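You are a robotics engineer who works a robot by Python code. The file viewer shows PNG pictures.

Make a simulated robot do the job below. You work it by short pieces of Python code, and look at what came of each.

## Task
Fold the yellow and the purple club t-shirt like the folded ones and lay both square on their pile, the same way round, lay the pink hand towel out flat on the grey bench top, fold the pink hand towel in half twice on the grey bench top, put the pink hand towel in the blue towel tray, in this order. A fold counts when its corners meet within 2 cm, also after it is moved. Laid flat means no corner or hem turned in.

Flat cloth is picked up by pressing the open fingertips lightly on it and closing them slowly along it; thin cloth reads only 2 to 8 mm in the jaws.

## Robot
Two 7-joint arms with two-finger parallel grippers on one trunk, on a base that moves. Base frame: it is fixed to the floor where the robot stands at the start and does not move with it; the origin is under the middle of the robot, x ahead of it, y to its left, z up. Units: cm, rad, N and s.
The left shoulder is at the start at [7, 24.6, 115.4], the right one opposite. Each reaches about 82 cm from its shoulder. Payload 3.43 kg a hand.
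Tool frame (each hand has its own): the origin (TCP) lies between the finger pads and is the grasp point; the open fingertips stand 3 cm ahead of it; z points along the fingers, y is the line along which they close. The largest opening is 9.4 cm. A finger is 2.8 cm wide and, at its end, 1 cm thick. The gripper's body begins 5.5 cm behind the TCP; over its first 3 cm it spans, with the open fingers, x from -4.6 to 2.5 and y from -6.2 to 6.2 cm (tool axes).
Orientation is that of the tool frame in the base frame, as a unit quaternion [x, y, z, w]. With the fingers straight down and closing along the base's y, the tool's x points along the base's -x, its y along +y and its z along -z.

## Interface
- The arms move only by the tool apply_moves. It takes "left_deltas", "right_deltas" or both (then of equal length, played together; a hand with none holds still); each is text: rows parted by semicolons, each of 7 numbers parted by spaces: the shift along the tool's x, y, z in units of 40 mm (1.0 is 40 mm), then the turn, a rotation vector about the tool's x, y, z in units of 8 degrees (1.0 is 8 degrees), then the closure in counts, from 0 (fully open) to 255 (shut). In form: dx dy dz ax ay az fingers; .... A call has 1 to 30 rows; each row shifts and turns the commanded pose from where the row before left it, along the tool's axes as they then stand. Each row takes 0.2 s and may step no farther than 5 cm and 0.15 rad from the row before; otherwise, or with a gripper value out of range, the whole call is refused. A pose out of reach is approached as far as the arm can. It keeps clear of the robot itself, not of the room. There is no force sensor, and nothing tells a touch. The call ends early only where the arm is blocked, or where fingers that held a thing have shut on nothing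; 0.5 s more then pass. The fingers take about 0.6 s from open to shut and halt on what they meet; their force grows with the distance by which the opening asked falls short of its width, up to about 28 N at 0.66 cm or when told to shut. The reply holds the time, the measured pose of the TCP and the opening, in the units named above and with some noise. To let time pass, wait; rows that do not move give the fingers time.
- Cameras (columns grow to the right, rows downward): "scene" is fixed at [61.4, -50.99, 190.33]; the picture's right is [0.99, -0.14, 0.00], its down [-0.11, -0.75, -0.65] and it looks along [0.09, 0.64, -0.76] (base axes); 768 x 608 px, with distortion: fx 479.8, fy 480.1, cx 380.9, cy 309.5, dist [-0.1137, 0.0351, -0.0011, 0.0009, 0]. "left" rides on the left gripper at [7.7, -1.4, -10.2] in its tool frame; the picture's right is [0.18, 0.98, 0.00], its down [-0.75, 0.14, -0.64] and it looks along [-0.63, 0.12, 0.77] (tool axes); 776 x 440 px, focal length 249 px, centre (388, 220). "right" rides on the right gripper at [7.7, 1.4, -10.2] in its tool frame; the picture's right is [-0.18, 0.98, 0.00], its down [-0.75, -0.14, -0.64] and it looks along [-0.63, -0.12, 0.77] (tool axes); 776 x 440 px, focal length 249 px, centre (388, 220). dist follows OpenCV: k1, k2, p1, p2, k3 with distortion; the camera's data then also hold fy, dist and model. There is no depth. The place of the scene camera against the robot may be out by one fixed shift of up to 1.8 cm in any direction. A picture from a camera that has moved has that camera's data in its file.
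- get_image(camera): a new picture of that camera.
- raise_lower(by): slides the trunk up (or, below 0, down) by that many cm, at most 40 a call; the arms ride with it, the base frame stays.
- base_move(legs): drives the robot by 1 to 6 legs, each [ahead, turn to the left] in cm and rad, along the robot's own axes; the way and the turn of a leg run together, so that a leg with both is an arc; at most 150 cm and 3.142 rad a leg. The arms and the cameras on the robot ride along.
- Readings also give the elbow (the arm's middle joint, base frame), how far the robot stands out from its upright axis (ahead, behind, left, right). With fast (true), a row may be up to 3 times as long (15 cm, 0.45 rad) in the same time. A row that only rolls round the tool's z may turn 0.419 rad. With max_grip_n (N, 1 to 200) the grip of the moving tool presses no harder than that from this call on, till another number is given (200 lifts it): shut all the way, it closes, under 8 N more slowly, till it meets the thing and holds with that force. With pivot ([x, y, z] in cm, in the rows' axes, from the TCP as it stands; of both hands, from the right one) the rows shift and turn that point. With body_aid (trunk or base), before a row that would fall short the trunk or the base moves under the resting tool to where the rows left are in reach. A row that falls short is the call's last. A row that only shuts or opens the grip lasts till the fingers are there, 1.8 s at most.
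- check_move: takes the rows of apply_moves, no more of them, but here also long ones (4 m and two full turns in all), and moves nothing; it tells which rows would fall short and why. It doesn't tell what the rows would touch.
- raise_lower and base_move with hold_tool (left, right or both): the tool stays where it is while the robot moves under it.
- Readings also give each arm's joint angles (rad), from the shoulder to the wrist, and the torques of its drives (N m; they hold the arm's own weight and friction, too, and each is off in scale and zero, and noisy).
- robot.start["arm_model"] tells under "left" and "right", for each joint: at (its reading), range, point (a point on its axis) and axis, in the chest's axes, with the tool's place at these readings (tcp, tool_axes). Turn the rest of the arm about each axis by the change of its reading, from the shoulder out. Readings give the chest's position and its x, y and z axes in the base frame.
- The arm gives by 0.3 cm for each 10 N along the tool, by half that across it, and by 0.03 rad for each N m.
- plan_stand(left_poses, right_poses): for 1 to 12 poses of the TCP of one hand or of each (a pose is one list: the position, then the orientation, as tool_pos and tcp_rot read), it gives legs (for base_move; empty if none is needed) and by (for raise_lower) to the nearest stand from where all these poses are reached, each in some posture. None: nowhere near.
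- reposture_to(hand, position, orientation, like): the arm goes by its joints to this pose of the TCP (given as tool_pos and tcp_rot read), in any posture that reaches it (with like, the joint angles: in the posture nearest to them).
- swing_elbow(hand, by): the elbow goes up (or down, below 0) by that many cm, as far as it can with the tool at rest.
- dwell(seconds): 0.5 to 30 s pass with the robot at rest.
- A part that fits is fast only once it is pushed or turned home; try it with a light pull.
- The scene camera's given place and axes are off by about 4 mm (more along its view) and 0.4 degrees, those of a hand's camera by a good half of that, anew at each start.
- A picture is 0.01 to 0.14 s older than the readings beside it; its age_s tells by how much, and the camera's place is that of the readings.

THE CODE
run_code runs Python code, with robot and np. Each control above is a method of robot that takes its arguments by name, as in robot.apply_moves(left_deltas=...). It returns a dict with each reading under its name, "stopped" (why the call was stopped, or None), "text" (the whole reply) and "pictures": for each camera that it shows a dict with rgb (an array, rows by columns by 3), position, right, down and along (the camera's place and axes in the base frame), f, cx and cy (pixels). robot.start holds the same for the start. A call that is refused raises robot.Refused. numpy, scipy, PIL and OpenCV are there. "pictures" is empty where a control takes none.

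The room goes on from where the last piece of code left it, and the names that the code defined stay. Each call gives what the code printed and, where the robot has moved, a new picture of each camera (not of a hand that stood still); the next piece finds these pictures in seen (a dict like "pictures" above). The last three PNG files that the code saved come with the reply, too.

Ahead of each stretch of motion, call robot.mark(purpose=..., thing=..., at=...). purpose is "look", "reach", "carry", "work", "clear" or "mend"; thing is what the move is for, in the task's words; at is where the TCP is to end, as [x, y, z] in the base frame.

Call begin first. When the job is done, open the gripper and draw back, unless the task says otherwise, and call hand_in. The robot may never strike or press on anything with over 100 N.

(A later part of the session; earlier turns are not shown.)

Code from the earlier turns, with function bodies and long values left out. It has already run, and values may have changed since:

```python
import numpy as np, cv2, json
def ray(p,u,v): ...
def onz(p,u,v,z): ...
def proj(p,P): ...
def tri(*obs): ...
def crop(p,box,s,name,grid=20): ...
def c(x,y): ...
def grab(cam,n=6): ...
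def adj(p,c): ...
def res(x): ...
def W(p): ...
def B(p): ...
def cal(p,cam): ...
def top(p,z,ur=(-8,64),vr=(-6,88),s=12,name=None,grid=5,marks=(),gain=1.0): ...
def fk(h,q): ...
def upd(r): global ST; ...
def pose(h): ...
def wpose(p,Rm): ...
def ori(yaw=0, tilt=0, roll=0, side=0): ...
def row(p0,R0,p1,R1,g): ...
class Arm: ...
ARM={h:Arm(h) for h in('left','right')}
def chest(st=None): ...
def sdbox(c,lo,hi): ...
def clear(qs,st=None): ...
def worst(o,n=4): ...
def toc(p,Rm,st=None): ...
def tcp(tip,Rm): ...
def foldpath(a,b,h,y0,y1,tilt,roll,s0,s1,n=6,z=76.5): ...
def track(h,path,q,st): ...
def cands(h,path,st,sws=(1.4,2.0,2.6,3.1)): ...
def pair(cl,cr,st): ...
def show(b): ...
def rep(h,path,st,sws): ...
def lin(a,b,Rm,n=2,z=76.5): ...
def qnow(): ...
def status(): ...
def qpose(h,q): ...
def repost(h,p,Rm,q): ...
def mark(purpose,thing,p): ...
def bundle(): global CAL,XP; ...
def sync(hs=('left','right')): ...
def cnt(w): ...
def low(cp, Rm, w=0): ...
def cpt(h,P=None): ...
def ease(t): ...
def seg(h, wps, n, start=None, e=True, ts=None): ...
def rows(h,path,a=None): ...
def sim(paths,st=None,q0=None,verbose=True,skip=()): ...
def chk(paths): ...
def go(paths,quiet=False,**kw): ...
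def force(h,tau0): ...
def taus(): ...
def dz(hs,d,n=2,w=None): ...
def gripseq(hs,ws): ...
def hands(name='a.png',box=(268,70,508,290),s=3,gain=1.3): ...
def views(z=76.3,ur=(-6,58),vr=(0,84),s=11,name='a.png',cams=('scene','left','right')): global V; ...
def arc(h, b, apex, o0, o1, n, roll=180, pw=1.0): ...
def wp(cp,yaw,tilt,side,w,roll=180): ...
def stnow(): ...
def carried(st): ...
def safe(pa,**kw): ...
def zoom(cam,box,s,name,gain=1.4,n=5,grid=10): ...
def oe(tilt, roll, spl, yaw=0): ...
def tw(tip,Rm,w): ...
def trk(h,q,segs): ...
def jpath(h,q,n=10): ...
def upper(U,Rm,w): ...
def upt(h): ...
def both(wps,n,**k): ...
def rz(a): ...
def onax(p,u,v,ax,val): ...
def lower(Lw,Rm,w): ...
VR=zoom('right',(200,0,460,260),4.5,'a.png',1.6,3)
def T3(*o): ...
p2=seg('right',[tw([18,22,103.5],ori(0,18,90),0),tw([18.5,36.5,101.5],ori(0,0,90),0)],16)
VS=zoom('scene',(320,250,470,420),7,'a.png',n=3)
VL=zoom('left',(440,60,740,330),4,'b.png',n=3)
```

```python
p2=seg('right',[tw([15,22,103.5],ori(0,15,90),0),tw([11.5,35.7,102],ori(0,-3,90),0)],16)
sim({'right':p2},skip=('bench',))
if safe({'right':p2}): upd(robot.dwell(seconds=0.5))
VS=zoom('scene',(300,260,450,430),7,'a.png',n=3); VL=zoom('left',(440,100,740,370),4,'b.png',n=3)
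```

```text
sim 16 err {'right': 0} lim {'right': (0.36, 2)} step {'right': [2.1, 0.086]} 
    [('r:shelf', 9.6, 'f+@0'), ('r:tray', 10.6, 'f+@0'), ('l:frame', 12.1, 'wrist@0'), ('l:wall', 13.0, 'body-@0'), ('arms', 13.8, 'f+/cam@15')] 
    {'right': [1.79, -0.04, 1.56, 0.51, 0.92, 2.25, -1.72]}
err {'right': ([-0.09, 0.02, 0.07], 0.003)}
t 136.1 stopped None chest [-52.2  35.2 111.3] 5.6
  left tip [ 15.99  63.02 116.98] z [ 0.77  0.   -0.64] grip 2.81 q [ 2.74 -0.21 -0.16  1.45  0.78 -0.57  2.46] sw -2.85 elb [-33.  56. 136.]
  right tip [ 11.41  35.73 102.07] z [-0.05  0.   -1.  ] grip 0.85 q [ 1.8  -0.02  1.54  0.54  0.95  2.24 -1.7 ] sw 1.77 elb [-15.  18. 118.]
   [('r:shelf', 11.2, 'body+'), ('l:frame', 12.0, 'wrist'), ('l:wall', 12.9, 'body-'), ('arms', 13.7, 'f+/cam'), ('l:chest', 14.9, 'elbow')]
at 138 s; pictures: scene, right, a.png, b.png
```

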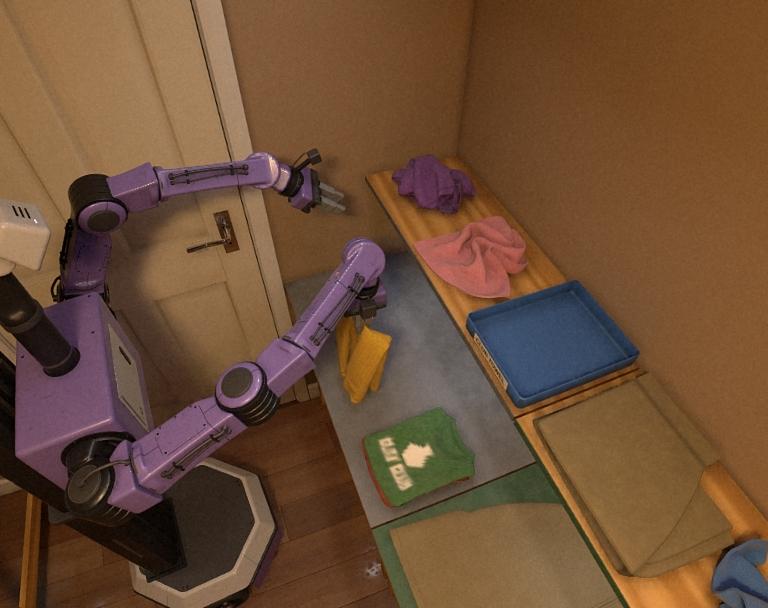

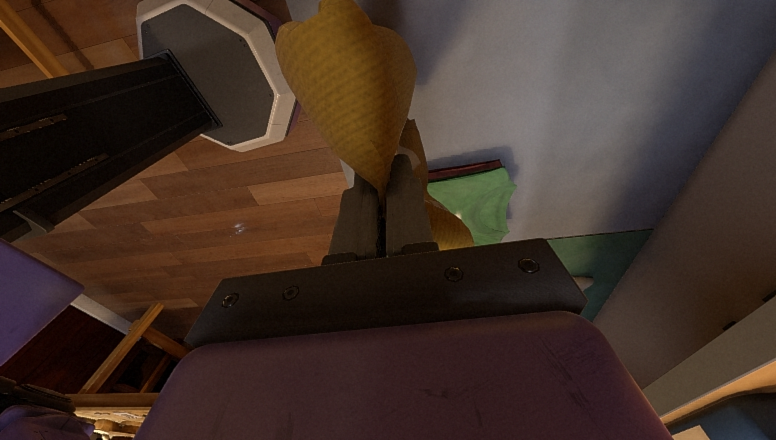

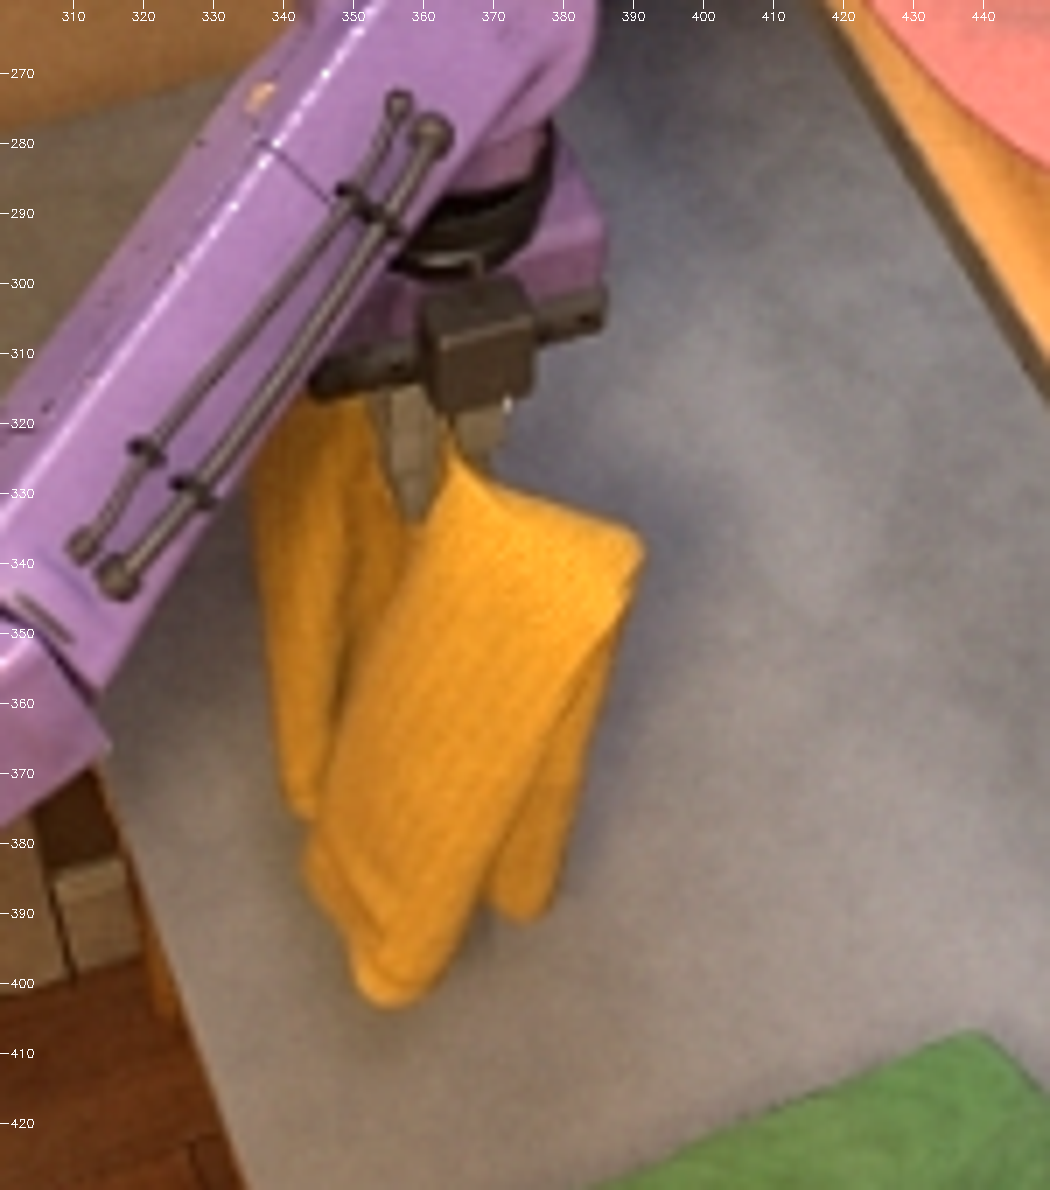

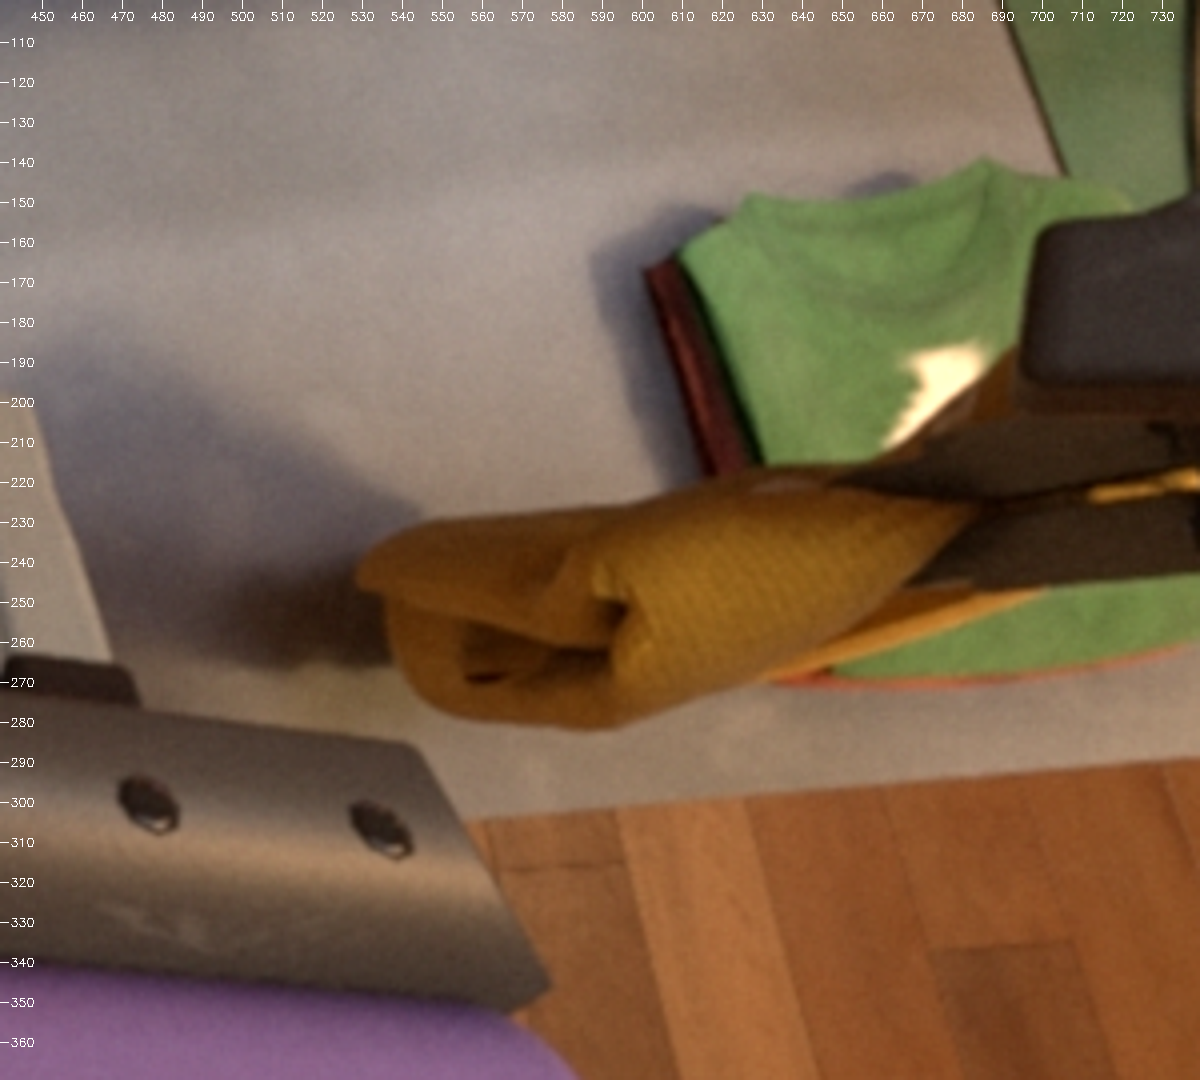

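```python
def o9(t,y=0): return ori(y,t,90)
p2=seg('right',[tw([21,36,101],o9(32),0),tw([28,36,99.3],o9(52),0)],14)
p2+=seg('right',[tw([27.3,36,96.3],o9(52),0),tw([23,36,92],o9(48),0),tw([15,36,86],o9(48),0),tw([6,36,80.5],o9(60),0)],22,start=p2[-1])
sim({'right':p2},skip=())
if safe({'right':p2}): pass
VS=zoom('scene',(300,290,470,430),7,'a.png',n=3); VL=zoom('left',(400,100,700,330),4,'b.png',n=3)
```

```text
sim 36 err {'right': 0.01} lim {'right': (0.38, 2)} step {'right': [2.1, 0.098]} 
    [('r:shelf', 2.9, 'f+@13'), ('r:bench', 5.7, 'body-@35'), ('r:tray', 11.6, 'body+@13'), ('l:frame', 12.1, 'wrist@0'), ('l:wall', 13.0, 'body-@0')] 
    {'right': [1.35, 0.41, 1.22, 1.8, -0.33, 1.69, -0.18]}
err {'right': ([-0.04, 0.01, 0.11], 0.006)}
t 148.7 stopped None chest [-52.2  35.1 111.4] 5.6
  left tip [ 15.98  62.95 117.  ] z [ 0.77  0.   -0.64] grip 2.81 q [ 2.74 -0.21 -0.16  1.45  0.78 -0.57  2.46] sw -2.85 elb [-33.  56. 136.]
  right tip [ 5.95 36.02 80.6 ] z [ 0.86  0.   -0.5 ] grip 0.85 q [ 1.31  0.42  1.27  1.81 -0.36  1.69 -0.23] sw 1.75 elb [-16.   5. 103.]
   [('r:bench', 5.9, 'body-'), ('l:frame', 12.1, 'wrist'), ('l:wall', 13.0, 'body-'), ('r:pile', 13.9, 'body-'), ('l:chest', 14.9, 'elbow')]
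at 150 s; pictures: scene, right, a.png, b.png
```

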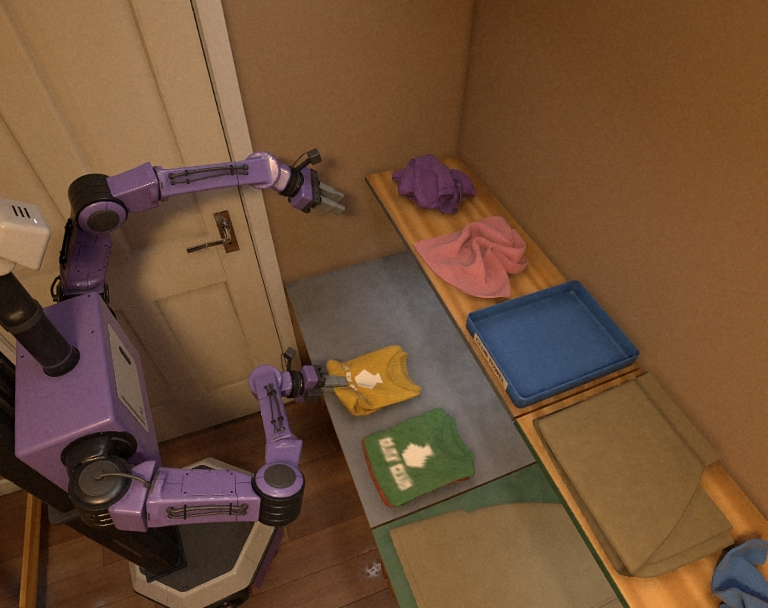

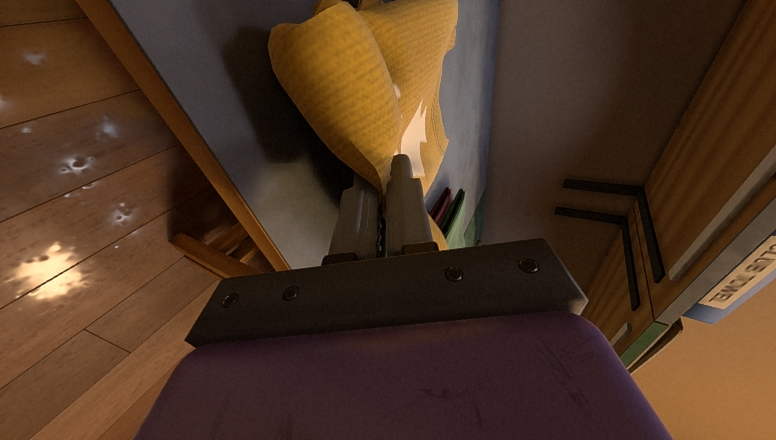

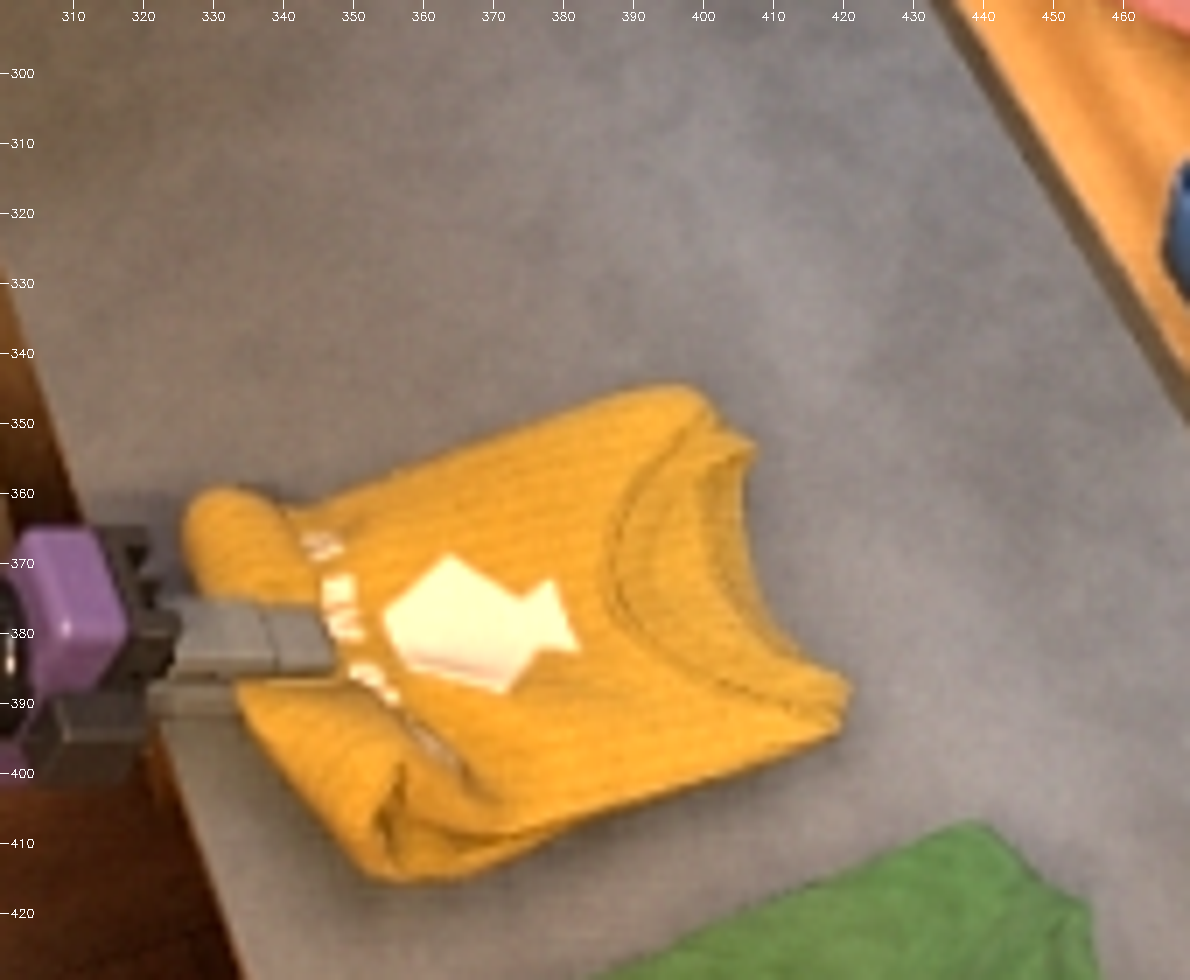

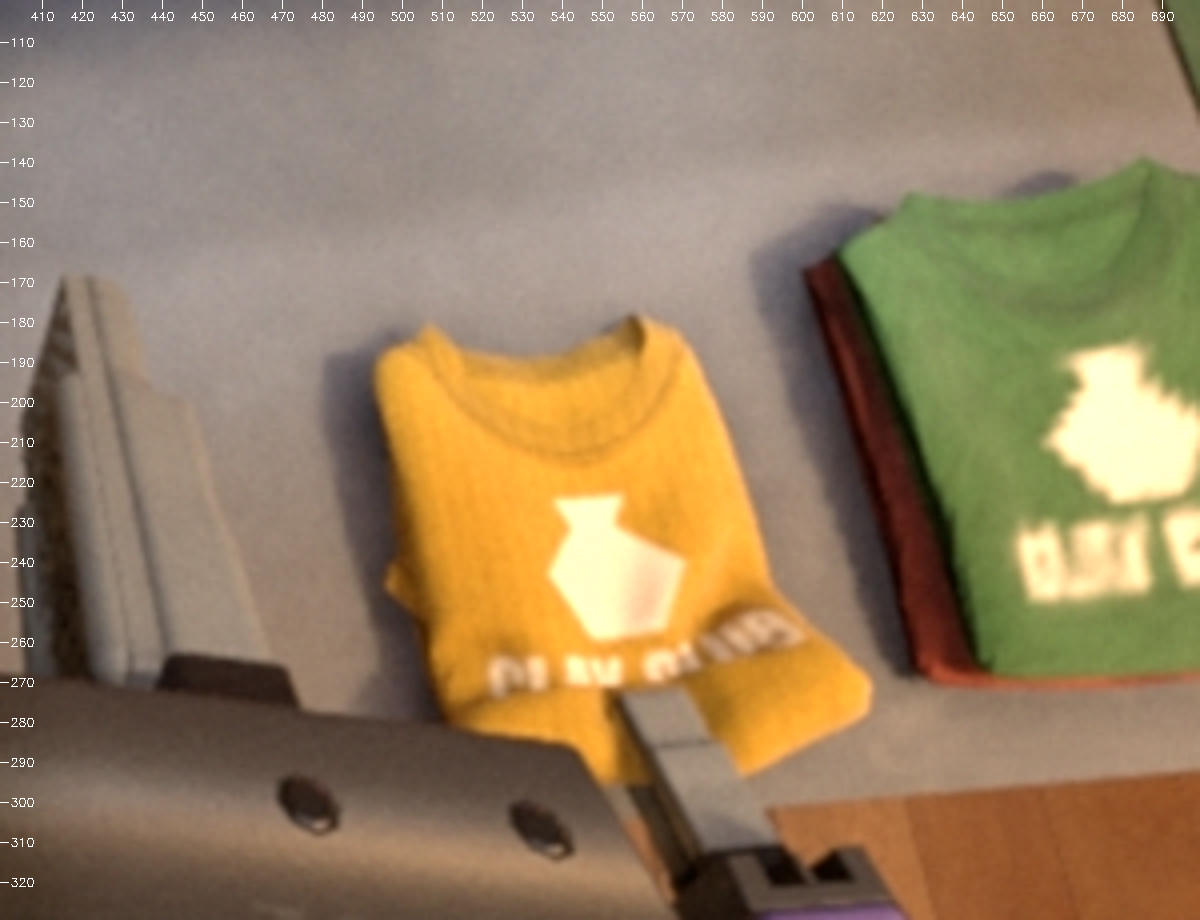

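```python
p2=seg('right',[tw([2,36,78.2],o9(70),0),tw([-0.6,36,76.6],o9(76),0)],8)
sim({'right':p2},skip=())
safe({'right':p2})
VS=zoom('scene',(290,310,440,440),8,'a.png',n=4); VL=zoom('left',(440,160,680,370),5,'b.png',n=4); top(VS,78,(-10,32),(0,55),20,'c.png',gain=1.3)
```

```text
sim 8 err {'right': 0} lim {'right': (0.67, 2)} step {'right': [1.4, 0.047]} 
    [('r:bench', 5.6, 'body-@1'), ('l:frame', 12.1, 'wrist@0'), ('r:chest', 12.7, 'wrist@7'), ('l:wall', 13.0, 'body-@0'), ('r:pile', 14.0, 'body-@0')] 
    {'right': [1.23, 0.27, 0.98, 1.79, -0.89, 2.1, -0.11]}
err {'right': ([-0.01, -0.0, 0.14], 0.005)}
t 152.8 stopped None chest [-52.2  35.1 111.4] 5.6
  left tip [ 15.97  62.95 117.  ] z [ 0.77  0.   -0.64] grip 2.81 q [ 2.74 -0.21 -0.16  1.45  0.78 -0.57  2.46] sw -2.85 elb [-33.  56. 136.]
  right tip [-0.61 36.01 76.75] z [ 0.97  0.   -0.24] grip 0.85 q [ 1.25  0.26  0.97  1.8  -0.88  2.1  -0.1 ] sw 1.92 elb [-16.   9. 101.]
   [('r:bench', 8.7, 'body-'), ('l:frame', 12.1, 'wrist'), ('r:chest', 12.7, 'wrist'), ('l:wall', 13.0, 'body-'), ('l:chest', 14.9, 'elbow')]
at 154 s; pictures: scene, right, a.png, b.png, c.png
```

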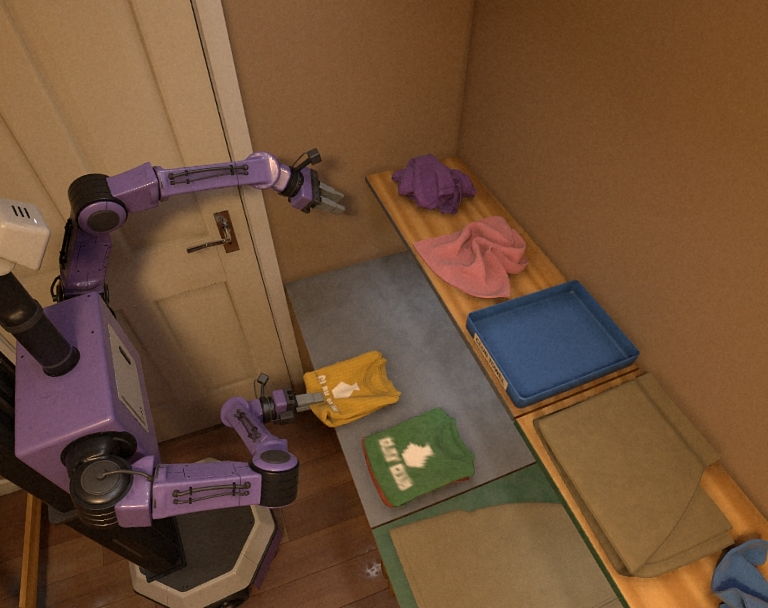

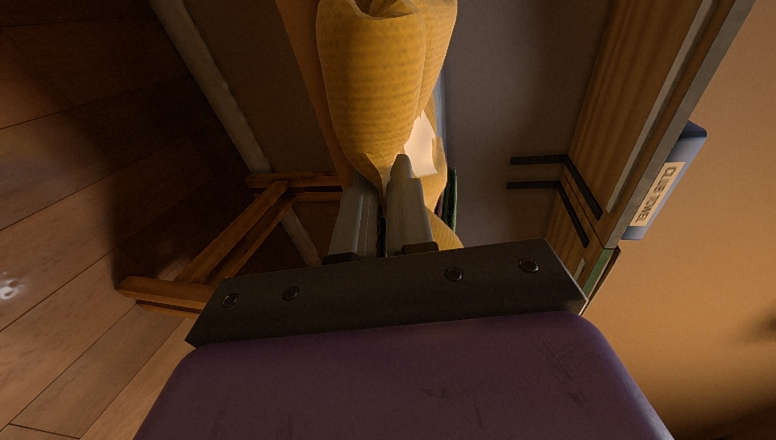

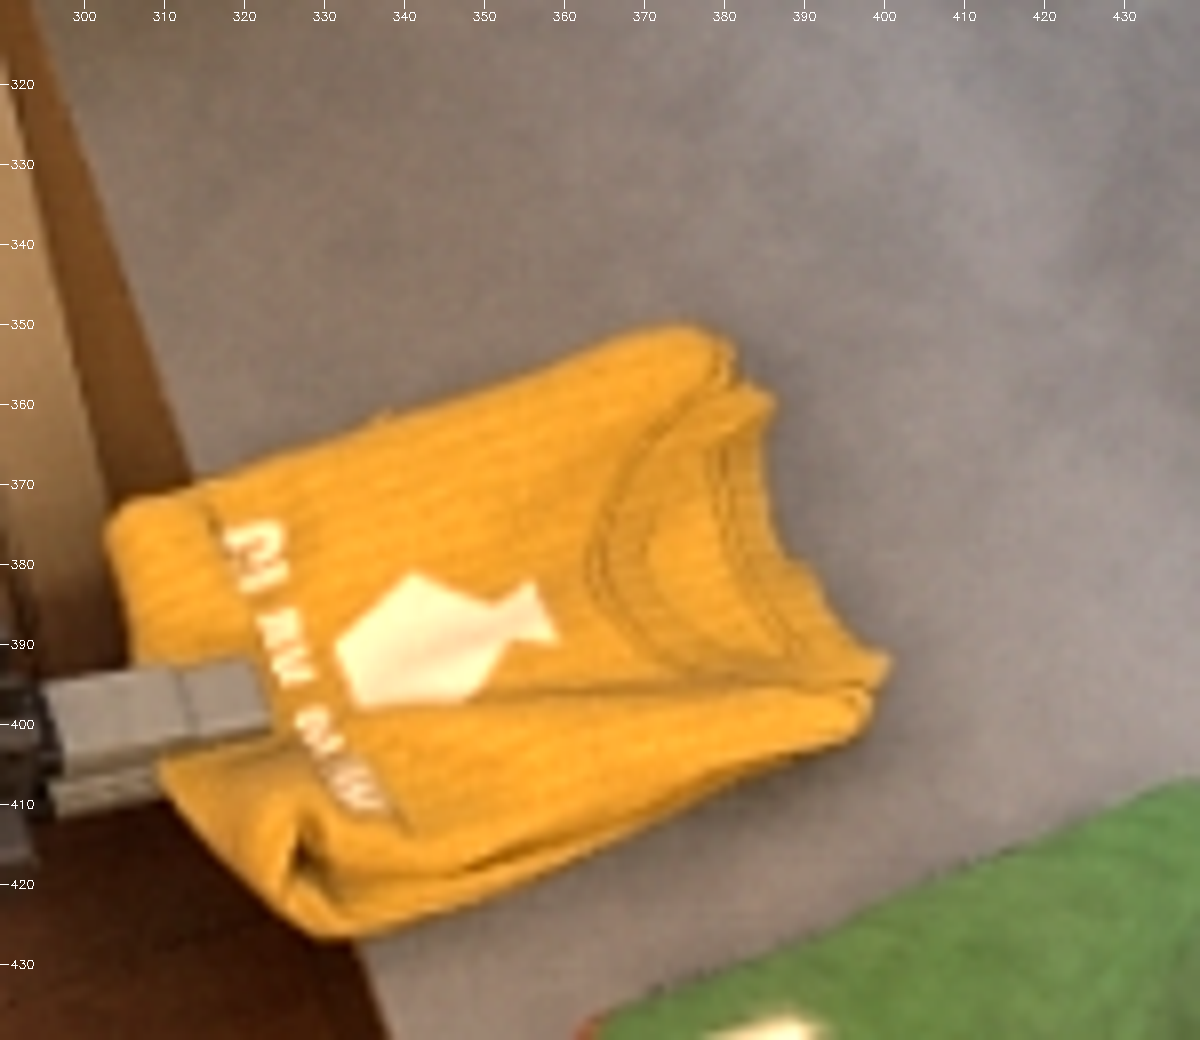

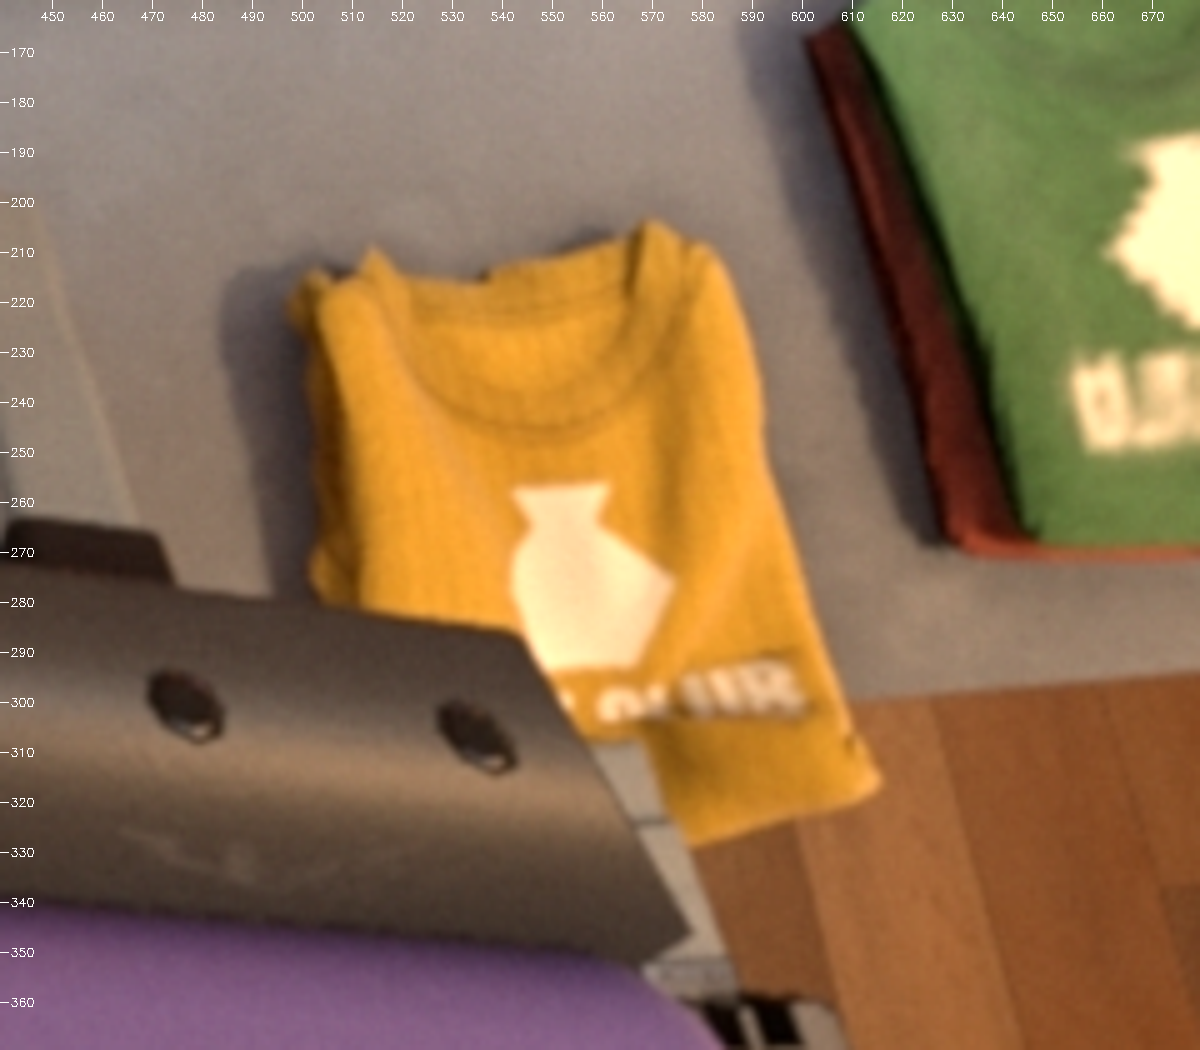

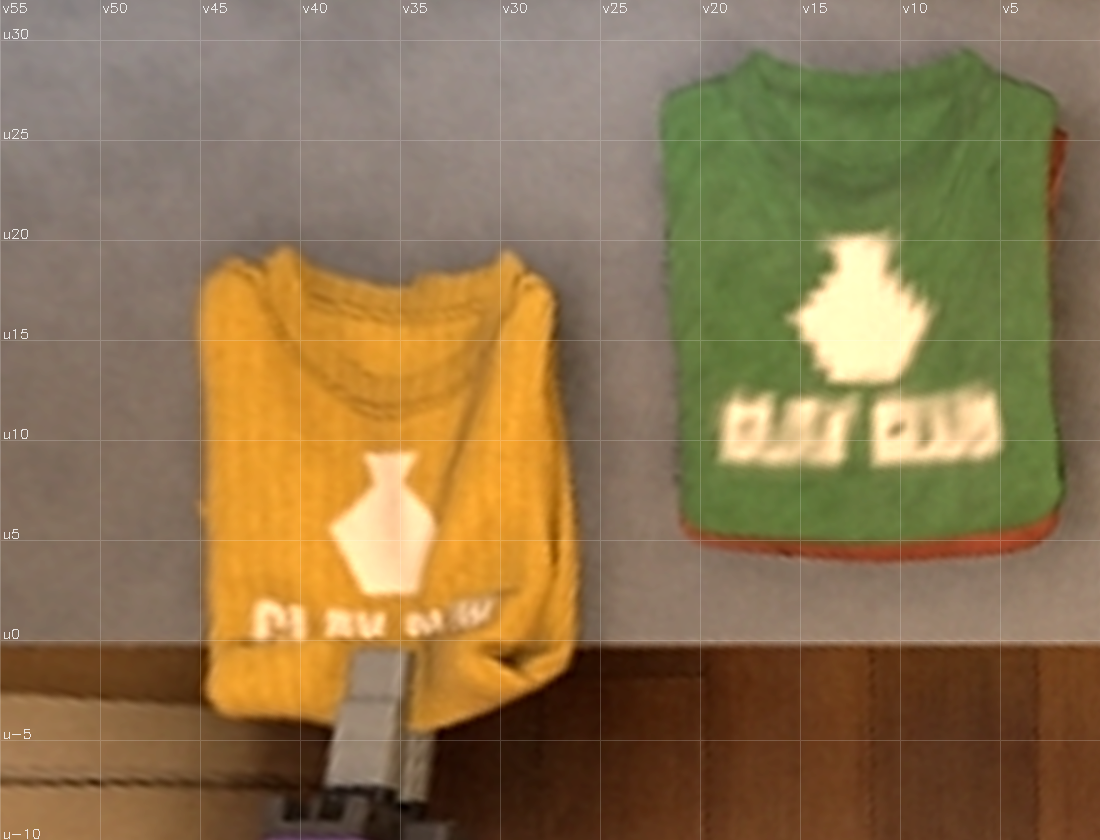

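```python
def after(st,legs):
    u,v,a,z=st; a=np.radians(a)
    for d,t in legs:
        c=d if abs(t)<1e-6 else 2*d/t*np.sin(t/2); u+=c*np.cos(a+t/2); v+=c*np.sin(a+t/2); a+=t
    return (u,v,np.degrees(a),z)
def move_with(P,s0,s1):
    c1,R1=chest(s1); p,Rm=toc(P[0],P[1],s0); return (c1+R1@p,R1@Rm,P[2])
RO={'left':90,'right':90}; SP={'left':-12,'right':12}; HS=6.15
def pairw(h,u,v,z,t,w,yaw=0,hs=None):
    d=(hs or HS)*(1 if h=='left' else -1); return tw(np.array([u,v,z])+rz(yaw)@np.array([0,d,0]),oe(t,RO[h],SP[h],yaw),w)
s0=stnow(); legs=[[7,np.radians(-21)]]; s1=after(s0,legs); print(np.round(s1,1))
A=[(-.2,36,76.6,72,0),(2,36,84,62,0),(6,35,94,50,0),(9,34,103,45,0)]
Bp=[(20,11.6,103.5,48,0,1),(27,11.6,102.5,55,0,1),(25,11.6,98,50,0,1),(16,11.6,88,52,0,1),(8.3,11.6,81,70,0,1),(0,11.6,81,70,0,1)]
for h in ARM:
    a=pairw(h,-5,36,78.5,72,6)
    p1=seg(h,[pairw(h,*x) for x in A],12,start=a); b=move_with(p1[-1],s0,s1); print(h,(b[0]+3*b[1][:,2]).round(1))
    p2=seg(h,[pairw(h,*x) for x in Bp],20,start=b)
    for sw in((2.0,2.3,2.6) if h=='left' else (1.9,)):
        for q in ARM[h].sols(*toc(a[0],a[1],s0),sw): print(h,sw,q.round(1).tolist(),*trk(h,q,[(s0,p1),(s1,p2)]))
```

```text
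[-45.2  34.5 -15.4 111.4]
left [ 13.7  17.3 103. ]
left 2.0 [1.4, 0.5, 0.8, 2.1, -0.9, 1.7, -3.0] err 5.8 lim j2 0.00 |j6|min 0.02 [('l:handle', -4.4, 'elbow'), ('l:wall', 1.3, 'elbow')] [1.9, -0.4, 0.7, 1.8, 0.1, 1.9, -2.5]
left 2.3 [1.6, 0.3, 0.6, 2.1, -0.8, 1.7, -2.8] err 5.8 lim j2 0.00 |j6|min 0.02 [('l:handle', 0.5, 'elbow'), ('l:pile', 3.0, 'body-')] [1.9, -0.4, 0.7, 1.8, 0.1, 1.9, -2.5]
left 2.3 [1.6, 0.3, 0.6, 2.1, -2.8, -1.7, 1.4] err 0.0 lim j2 0.00 |j6|min 0.25 [('l:handle', 1.7, 'elbow'), ('l:pile', 3.0, 'body-')] [1.9, -0.4, 0.7, 1.8, -1.8, -1.9, 1.8]
left 2.6 [1.7, 0.0, 0.5, 2.1, -0.6, 1.8, -2.6] err 5.9 lim j2 0.00 |j6|min 0.02 [('l:pile', 3.0, 'body-'), ('l:shelf', 3.3, 'f+')] [1.9, -0.4, 0.7, 1.8, 0.1, 1.9, -2.5]
left 2.6 [1.7, 0.0, 0.5, 2.1, -2.6, -1.8, 1.7] err 12.5 lim j2 0.00 |j6|min 0.07 [('l:shelf', 2.9, 'f+'), ('l:pile', 3.0, 'body-')] [1.9, -0.4, 0.7, 1.8, -1.8, -1.9, 1.8]
right [  9.3   5.8 103. ]
right 1.9 [1.3, 0.6, 0.9, 2.2, -1.0, 1.8, 0.0] err 0.0 lim j4 0.30 |j6|min 0.46 [('r:pile', 2.4, 'body-'), ('r:shelf', 3.3, 'f+')] [0.6, 1.2, 1.9, 2.2, -0.7, 0.5, 0.0]
at 154 s; pictures: none, as the robot has not moved
```

```python
RO={'left':-90,'right':-90}; SP={'left':-13,'right':13}
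pr=seg('right',[tw([-.6,36,76.9],o9(76),5),tw([-8,35.5,78.5],o9(74),6)],7,ts=[0,.45,1])
pr+=seg('right',[tw([-11,32,80],ori(3,72,180),6),tw([-9,30,79.5],ori(8,72,240),6.5),pairw('right',-6,36,78.8,72,6.5)],24,start=pr[-1])
pl=seg('left',[tw([12,60,105],ori(-3,52,215),4),tw([2,52,90],ori(-8,62,250),5),tw([-6,46,81],oe(70,-90,-13),6.5),pairw('left',-6,36,78.8,72,6.5)],31)
pa={'left':pl,'right':pr}; q1=sim(pa); chk(pa)
for legs in([[7,np.radians(-21)]],[[9,np.radians(-17)]],[[6,np.radians(-26)]]):
    s1=after(s0,legs); print(np.round(s1,1))
    p1={h:seg(h,[pairw(h,*x) for x in A],14,start=pa[h][-1]) for h in ARM}; q2=sim(p1,s0,q1,skip=('bench',))
    p2={h:seg(h,[pairw(h,*x) for x in Bp],26,start=move_with(p1[h][-1],s0,s1)) for h in ARM}; q3=sim(p2,s1,q2,skip=('bench',))
```

```text
sim 31 err {'left': 0.01, 'right': 0.01} lim {'left': (0.0, 2), 'right': (0.0, 7)} step {'left': [2.2, 0.069], 'right': [2.7, 0.179]} 
    [('r:chest', 2.3, 'wrist@18'), ('arms', 2.8, 'cam/box@30'), ('r:bench', 8.7, 'body-@0'), ('l:chest', 9.3, 'wrist@30'), ('l:wall', 10.1, 'elbow@13')] 
    {'left': [1.94, -0.4, 0.32, 2.11, -0.37, 1.79, 0.96], 'right': [0.98, 0.81, 1.19, 2.21, -1.1, 1.68, 3.0]}
check: every row is in reach
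[-45.2  34.5 -15.4 111.4]
sim 14 err {'left': 0.01, 'right': 0} lim {'left': (0.02, 2), 'right': (0.0, 7)} step {'left': [3.5, 0.062], 'right': [3.5, 0.062]} 
    [('arms', 2.8, 'cam/box@2'), ('r:chest', 8.9, 'wrist@0'), ('l:chest', 11.1, 'wrist@0'), ('r:pile', 11.9, 'cam@3'), ('l:wall', 15.6, 'sh@13')] 
    {'left': [2.77, -0.34, 0.31, 1.75, 0.91, -0.19, 1.12], 'right': [1.38, 0.84, 1.98, 1.99, 0.46, 1.6, 2.2]}
sim 26 err {'left': 21.22, 'right': 0} lim {'left': (0.0, 2), 'right': (0.0, 3)} step {'left': [3.4, 0.083], 'right': [3.6, 0.067]} 
    [('arms', 2.6, 'cam/box@3'), ('r:pile', 2.8, 'body+@19'), ('l:shelf', 3.2, 'f-@8'), ('r:shelf', 3.4, 'f-@9'), ('l:tray', 4.3, 'f-@8')] 
    {'left': [2.75, -0.4, 0.57, 1.92, -0.58, -0.33, 3.0], 'right': [-0.04, 1.01, 2.57, 2.15, -0.17, 0.38, 2.46]}
[-43.2  34.7 -11.4 111.4]
sim 14 err {'left': 0.01, 'right': 0} lim {'left': (0.02, 2), 'right': (0.0, 7)} step {'left': [3.5, 0.062], 'right': [3.5, 0.062]} 
    [('arms', 2.8, 'cam/box@2'), ('r:chest', 8.9, 'wrist@0'), ('l:chest', 11.1, 'wrist@0'), ('r:pile', 11.9, 'cam@3'), ('l:wall', 15.6, 'sh@13')] 
    {'left': [2.77, -0.34, 0.31, 1.75, 0.91, -0.19, 1.12], 'right': [1.38, 0.84, 1.98, 1.99, 0.46, 1.6, 2.2]}
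sim 26 err {'left': 21.27, 'right': 0.35} lim {'left': (0.0, 2), 'right': (0.0, 3)} step {'left': [3.3, 0.07], 'right': [3.5, 0.063]} 
    [('arms', 2.1, 'cam/box@3'), ('l:shelf', 2.7, 'f-@8'), ('r:pile', 2.9, 'body+@19'), ('r:shelf', 3.3, 'f-@9'), ('l:tray', 3.7, 'f-@8')] 
    {'left': [2.85, -0.4, 0.69, 1.96, -0.55, -0.35, 3.0], 'right': [-0.14, 1.23, 2.57, 2.24, -0.63, 0.46, 3.0]}
[-46.3  34.4 -20.4 111.4]
sim 14 err {'left': 0.01, 'right': 0} lim {'left': (0.02, 2), 'right': (0.0, 7)} step {'left': [3.5, 0.062], 'right': [3.5, 0.062]} 
    [('arms', 2.8, 'cam/box@2'), ('r:chest', 8.9, 'wrist@0'), ('l:chest', 11.1, 'wrist@0'), ('r:pile', 11.9, 'cam@3'), ('l:wall', 15.6, 'sh@13')] 
    {'left': [2.77, -0.34, 0.31, 1.75, 0.91, -0.19, 1.12], 'right': [1.38, 0.84, 1.98, 1.99, 0.46, 1.6, 2.2]}
sim 26 err {'left': 20.99, 'right': 0.01} lim {'left': (0.0, 2), 'right': (0.14, 3)} step {'left': [3.6, 0.082], 'right': [3.9, 0.071]} 
    [('r:pile', 2.7, 'body+@19'), ('arms', 2.8, 'cam/box@10'), ('r:shelf', 3.3, 'f-@10'), ('l:shelf', 3.6, 'f-@9'), ('r:tray', 4.4, 'f-@10')] 
    {'left': [2.78, -0.4, 0.37, 2.13, -0.88, 0.12, 3.0], 'right': [0.16, 0.88, 2.43, 2.05, 0.07, 0.41, 2.16]}
at 154 s; pictures: scene
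```

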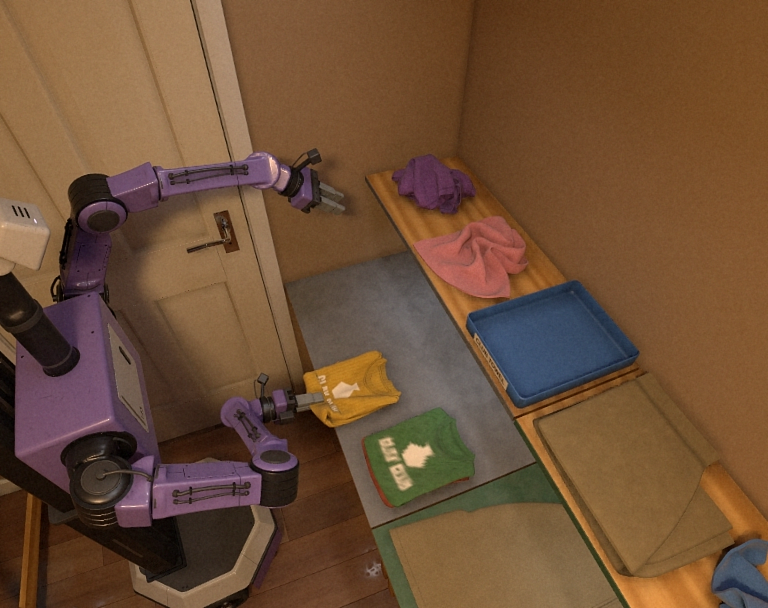

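```python
A=[(-.2,36,76.6,72,0),(2,36,84,65,0),(7,35,94,58,0),(12,33,103,55,0)]
Bp=[(21,11.6,103.3,55,0,1),(27,11.6,102.3,58,0,1),(25,11.6,98,55,0,1),(16,11.6,88,55,0,1),(8.3,11.6,81,70,0,1),(0,11.6,81,70,0,1)]
for spl in(-13,-8):
  SP={'left':spl,'right':26+spl}
  for sw in(2.25,2.4):
    a={h:pairw(h,-5.5,36,78.6,72,6.5) for h in ARM}
    ql=[q for q in ARM['left'].sols(*toc(*a['left'][:2],s0),sw) if q[5]>0][0]; qr=[q for q in ARM['right'].sols(*toc(*a['right'][:2],s0),1.15) if q[5]>0][0]
    print('=====',spl,sw,ql.round(2),qr.round(2)); jpath('left',ql)
    legs=[[5,np.radians(-22)]]; s1=after(s0,legs)
    p1={h:seg(h,[pairw(h,*x) for x in A],14,start=a[h]) for h in ARM}; q2=sim(p1,s0,{'left':ql,'right':qr},skip=('bench',))
    p2={h:seg(h,[pairw(h,*x) for x in Bp],26,start=move_with(p1[h][-1],s0,s1)) for h in ARM}; q3=sim(p2,s1,q2,skip=('bench',))
```

```text
===== -13 2.25 [ 1.57  0.31  0.67  2.1  -0.8   1.73  0.29] [ 0.4   0.84  1.78  2.19 -1.13  1.38  2.83]
jpath [('arms', -3.6, 'cam/wrist@1.0'), ('l:handle', -0.4, 'elbow@1.0'), ('l:bench', 4.5, 'body+@0.6'), ('l:wall', 6.1, 'elbow@1.0')] [[16.0, 61.0, 97.0], [11.0, 55.0, 83.0], [3.0, 46.0, 77.0]]
sim 14 err {'left': 0, 'right': 0} lim {'left': (0.46, 4), 'right': (0.09, 7)} step {'left': [3.4, 0.043], 'right': [3.4, 0.043]} 
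    [('l:handle', -0.6, 'elbow@3'), ('l:wall', 2.8, 'elbow@7'), ('arms', 2.8, 'cam/box@1'), ('l:frame', 6.8, 'elbow@5'), ('r:chest', 8.9, 'fa3@0')] 
    {'left': [2.15, 0.35, 1.03, 1.72, 0.81, 0.82, -0.2], 'right': [1.13, 0.8, 2.18, 2.0, 0.22, 1.53, 2.14]}
sim 26 err {'left': 0, 'right': 0} lim {'left': (0.07, 2), 'right': (0.0, 3)} step {'left': [3.4, 0.079], 'right': [3.6, 0.066]} 
    [('l:pile', 2.5, 'body+@18'), ('arms', 2.7, 'cam/box@17'), ('r:pile', 2.8, 'body+@19'), ('r:shelf', 3.9, 'f-@10'), ('l:shelf', 4.1, 'f-@9')] 
    {'left': [1.85, -0.33, 0.67, 1.82, 0.09, 1.82, 0.58], 'right': [0.03, 0.9, 2.57, 2.08, 0.06, 0.4, 2.17]}
===== -13 2.4 [ 1.66  0.2   0.59  2.1  -0.74  1.77  0.39] [ 0.4   0.84  1.78  2.19 -1.13  1.38  2.83]
jpath [('arms', -3.6, 'cam/wrist@1.0'), ('l:handle', 3.2, 'elbow@1.0'), ('l:bench', 4.5, 'body+@0.7'), ('l:wall', 9.0, 'elbow@1.0')] [[17.0, 62.0, 98.0], [12.0, 56.0, 84.0], [3.0, 47.0, 78.0]]
sim 14 err {'left': 0, 'right': 0} lim {'left': (0.46, 4), 'right': (0.09, 7)} step {'left': [3.4, 0.043], 'right': [3.4, 0.043]} 
    [('l:handle', 2.4, 'elbow@3'), ('arms', 2.8, 'cam/box@1'), ('l:wall', 4.5, 'elbow@7'), ('l:frame', 7.8, 'elbow@5'), ('r:chest', 8.9, 'fa3@0')] 
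    {'left': [2.25, 0.28, 0.91, 1.72, 0.88, 0.72, -0.09], 'right': [1.13, 0.8, 2.18, 2.0, 0.22, 1.53, 2.14]}
sim 26 err {'left': 0.01, 'right': 0} lim {'left': (0.0, 2), 'right': (0.0, 3)} step {'left': [3.4, 0.079], 'right': [3.6, 0.066]} 
    [('l:pile', 2.5, 'body+@18'), ('arms', 2.7, 'cam/box@17'), ('r:pile', 2.8, 'body+@19'), ('r:shelf', 3.9, 'f-@10'), ('l:shelf', 4.1, 'f-@9')] 
    {'left': [1.91, -0.4, 0.63, 1.82, 0.18, 1.75, 0.68], 'right': [0.03, 0.9, 2.57, 2.08, 0.06, 0.4, 2.17]}
===== -8 2.25 [ 1.56  0.24  0.69  2.08 -0.74  1.85  0.22] [ 0.32  0.89  1.86  2.2  -1.09  1.2   2.9 ]
jpath [('arms', -3.7, 'cam/wrist@1.0'), ('l:handle', 1.2, 'elbow@1.0'), ('l:bench', 4.4, 'body+@0.7'), ('l:wall', 7.9, 'elbow@1.0')] [[17.0, 61.0, 97.0], [12.0, 54.0, 83.0], [3.0, 46.0, 78.0]]
sim 14 err {'left': 0, 'right': 0} lim {'left': (0.47, 4), 'right': (0.03, 7)} step {'left': [3.4, 0.043], 'right': [3.4, 0.043]} 
    [('l:handle', 0.2, 'elbow@3'), ('arms', 2.8, 'cam/box@0'), ('l:wall', 3.3, 'elbow@7'), ('l:frame', 6.9, 'elbow@5'), ('r:chest', 9.3, 'fa3@0')] 
    {'left': [2.03, 0.35, 1.17, 1.7, 0.7, 1.06, -0.33], 'right': [1.13, 0.87, 2.17, 2.0, 0.36, 1.37, 2.16]}
sim 26 err {'left': 0.01, 'right': 0} lim {'left': (0.11, 2), 'right': (0.0, 3)} step {'left': [3.4, 0.078], 'right': [3.6, 0.065]} 
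    [('r:pile', 2.6, 'body+@19'), ('arms', 2.7, 'cam/box@17'), ('l:pile', 2.7, 'body+@18'), ('r:shelf', 3.7, 'f-@10'), ('l:shelf', 4.1, 'f-@9')] 
    {'left': [1.77, -0.29, 0.74, 1.76, 0.05, 1.94, 0.42], 'right': [0.05, 0.94, 2.57, 2.04, 0.43, 0.29, 1.9]}
===== -8 2.4 [ 1.65  0.14  0.61  2.08 -0.67  1.87  0.33] [ 0.32  0.89  1.86  2.2  -1.09  1.2   2.9 ]
jpath [('arms', -3.7, 'cam/wrist@1.0'), ('l:bench', 4.5, 'body+@0.7'), ('l:handle', 4.7, 'elbow@1.0'), ('l:chest', 9.3, 'wrist@1.0')] [[17.0, 61.0, 99.0], [12.0, 55.0, 85.0], [4.0, 47.0, 79.0]]
sim 14 err {'left': 0, 'right': 0} lim {'left': (0.47, 4), 'right': (0.03, 7)} step {'left': [3.4, 0.043], 'right': [3.4, 0.043]} 
    [('arms', 2.8, 'cam/box@0'), ('l:handle', 3.0, 'elbow@3'), ('l:wall', 4.8, 'elbow@8'), ('l:frame', 7.9, 'elbow@6'), ('r:chest', 9.3, 'fa3@0')] 
    {'left': [2.12, 0.31, 1.07, 1.7, 0.77, 0.98, -0.25], 'right': [1.13, 0.87, 2.17, 2.0, 0.36, 1.37, 2.16]}
sim 26 err {'left': 0.01, 'right': 0} lim {'left': (0.04, 2), 'right': (0.0, 3)} step {'left': [3.4, 0.078], 'right': [3.6, 0.065]} 
    [('r:pile', 2.6, 'body+@19'), ('arms', 2.7, 'cam/box@17'), ('l:pile', 2.7, 'body+@18'), ('r:shelf', 3.7, 'f-@10'), ('l:shelf', 4.1, 'f-@9')] 
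    {'left': [1.84, -0.36, 0.69, 1.76, 0.17, 1.86, 0.53], 'right': [0.05, 0.94, 2.57, 2.04, 0.43, 0.29, 1.9]}
at 154 s; pictures: none, as the robot has not moved
```

```python
SP={'left':-10,'right':15}
pr=seg('right',[tw([-.6,36,76.7],o9(76),4.5),tw([-7,35.5,78.2],o9(74),6)],7,ts=[0,.45,1])
pr+=seg('right',[tw([-9,32,79.5],ori(4,70,180),6),tw([-8.5,30,79.5],ori(10,70,240),6.5),pairw('right',-6,36,78.6,72,7)],30,start=pr[-1])
sim({'right':pr})
mark('reach','yellow club t-shirt',[-3,30,77.5])
safe({'right':pr})
tp=tw([-6,45,85],oe(66,-90,-10),7)
ql=[q for q in ARM['left'].sols(*toc(*tp[:2]),2.42) if q[5]>0][0]; print(ql.round(2))
if jpath('left',ql)>2:
    mark('reach','yellow club t-shirt',[-3,42,77.5])
    repost('left',tp[0],tp[1],ql); sync(['left']); status()
VS=zoom('scene',(290,310,440,440),8,'a.png',n=4); top(VS,78,(-10,32),(0,55),20,'c.png',gain=1.3)
```

```text
sim 37 err {'right': 0.01} lim {'right': (0.0, 7)} step {'right': [2.3, 0.145]} 
    [('r:chest', 4.5, 'wrist@21'), ('r:bench', 8.7, 'body-@0'), ('l:frame', 12.1, 'wrist@0'), ('l:wall', 13.0, 'body-@0'), ('l:chest', 14.9, 'elbow@0')] 
    {'right': [0.86, 0.86, 1.3, 2.21, -1.1, 1.56, 3.0]}
err {'right': ([-0.04, -0.04, 0.04], 0.004)}
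t 162.4 stopped None chest [-52.2  35.1 111.4] 5.6
  left tip [ 15.98  62.94 116.99] z [ 0.77  0.   -0.64] grip 2.81 q [ 2.74 -0.21 -0.16  1.45  0.78 -0.57  2.46] sw -2.85 elb [-33.  56. 136.]
  right tip [-6.04 29.82 78.65] z [ 0.92  0.26 -0.3 ] grip 6.94 q [ 0.87  0.86  1.3   2.21 -1.11  1.56  3.  ] sw 1.49 elb [-26.  -7.  97.]
   [('r:chest', 7.2, 'wrist'), ('l:frame', 12.1, 'wrist'), ('l:wall', 13.0, 'body-'), ('r:bench', 14.3, 'body+'), ('l:chest', 14.9, 'elbow')]
[ 1.94  0.32  0.62  2.33 -0.46  1.62  0.41]
jpath [('l:wall', 5.7, 'elbow@1.0'), ('l:handle', 6.9, 'elbow@1.0'), ('l:frame', 8.2, 'elbow@1.0'), ('arms', 8.6, 'cam/body-@1.0')] [[15.0, 62.0, 100.0], [10.0, 57.0, 88.0], [2.0, 50.0, 83.0]]
t 165.3 stopped None chest [-52.2  35.1 111.4] 5.6
  left tip [-5.98 44.97 84.99] z [ 0.9  -0.17 -0.4 ] grip 2.81 q [ 1.94  0.32  0.62  2.33 -0.45  1.62  0.41] sw 2.42 elb [-21.  70. 119.]
  right tip [-6.05 29.82 78.65] z [ 0.92  0.26 -0.3 ] grip 6.94 q [ 0.87  0.86  1.3   2.21 -1.11  1.56  3.  ] sw 1.49 elb [-26.  -7.  97.]
   [('l:wall', 5.8, 'elbow'), ('l:handle', 7.0, 'elbow'), ('r:chest', 7.2, 'wrist'), ('l:frame', 8.3, 'elbow'), ('arms', 8.5, 'cam/body-')]
at 165 s; pictures: scene, right, left, a.png, c.png
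```

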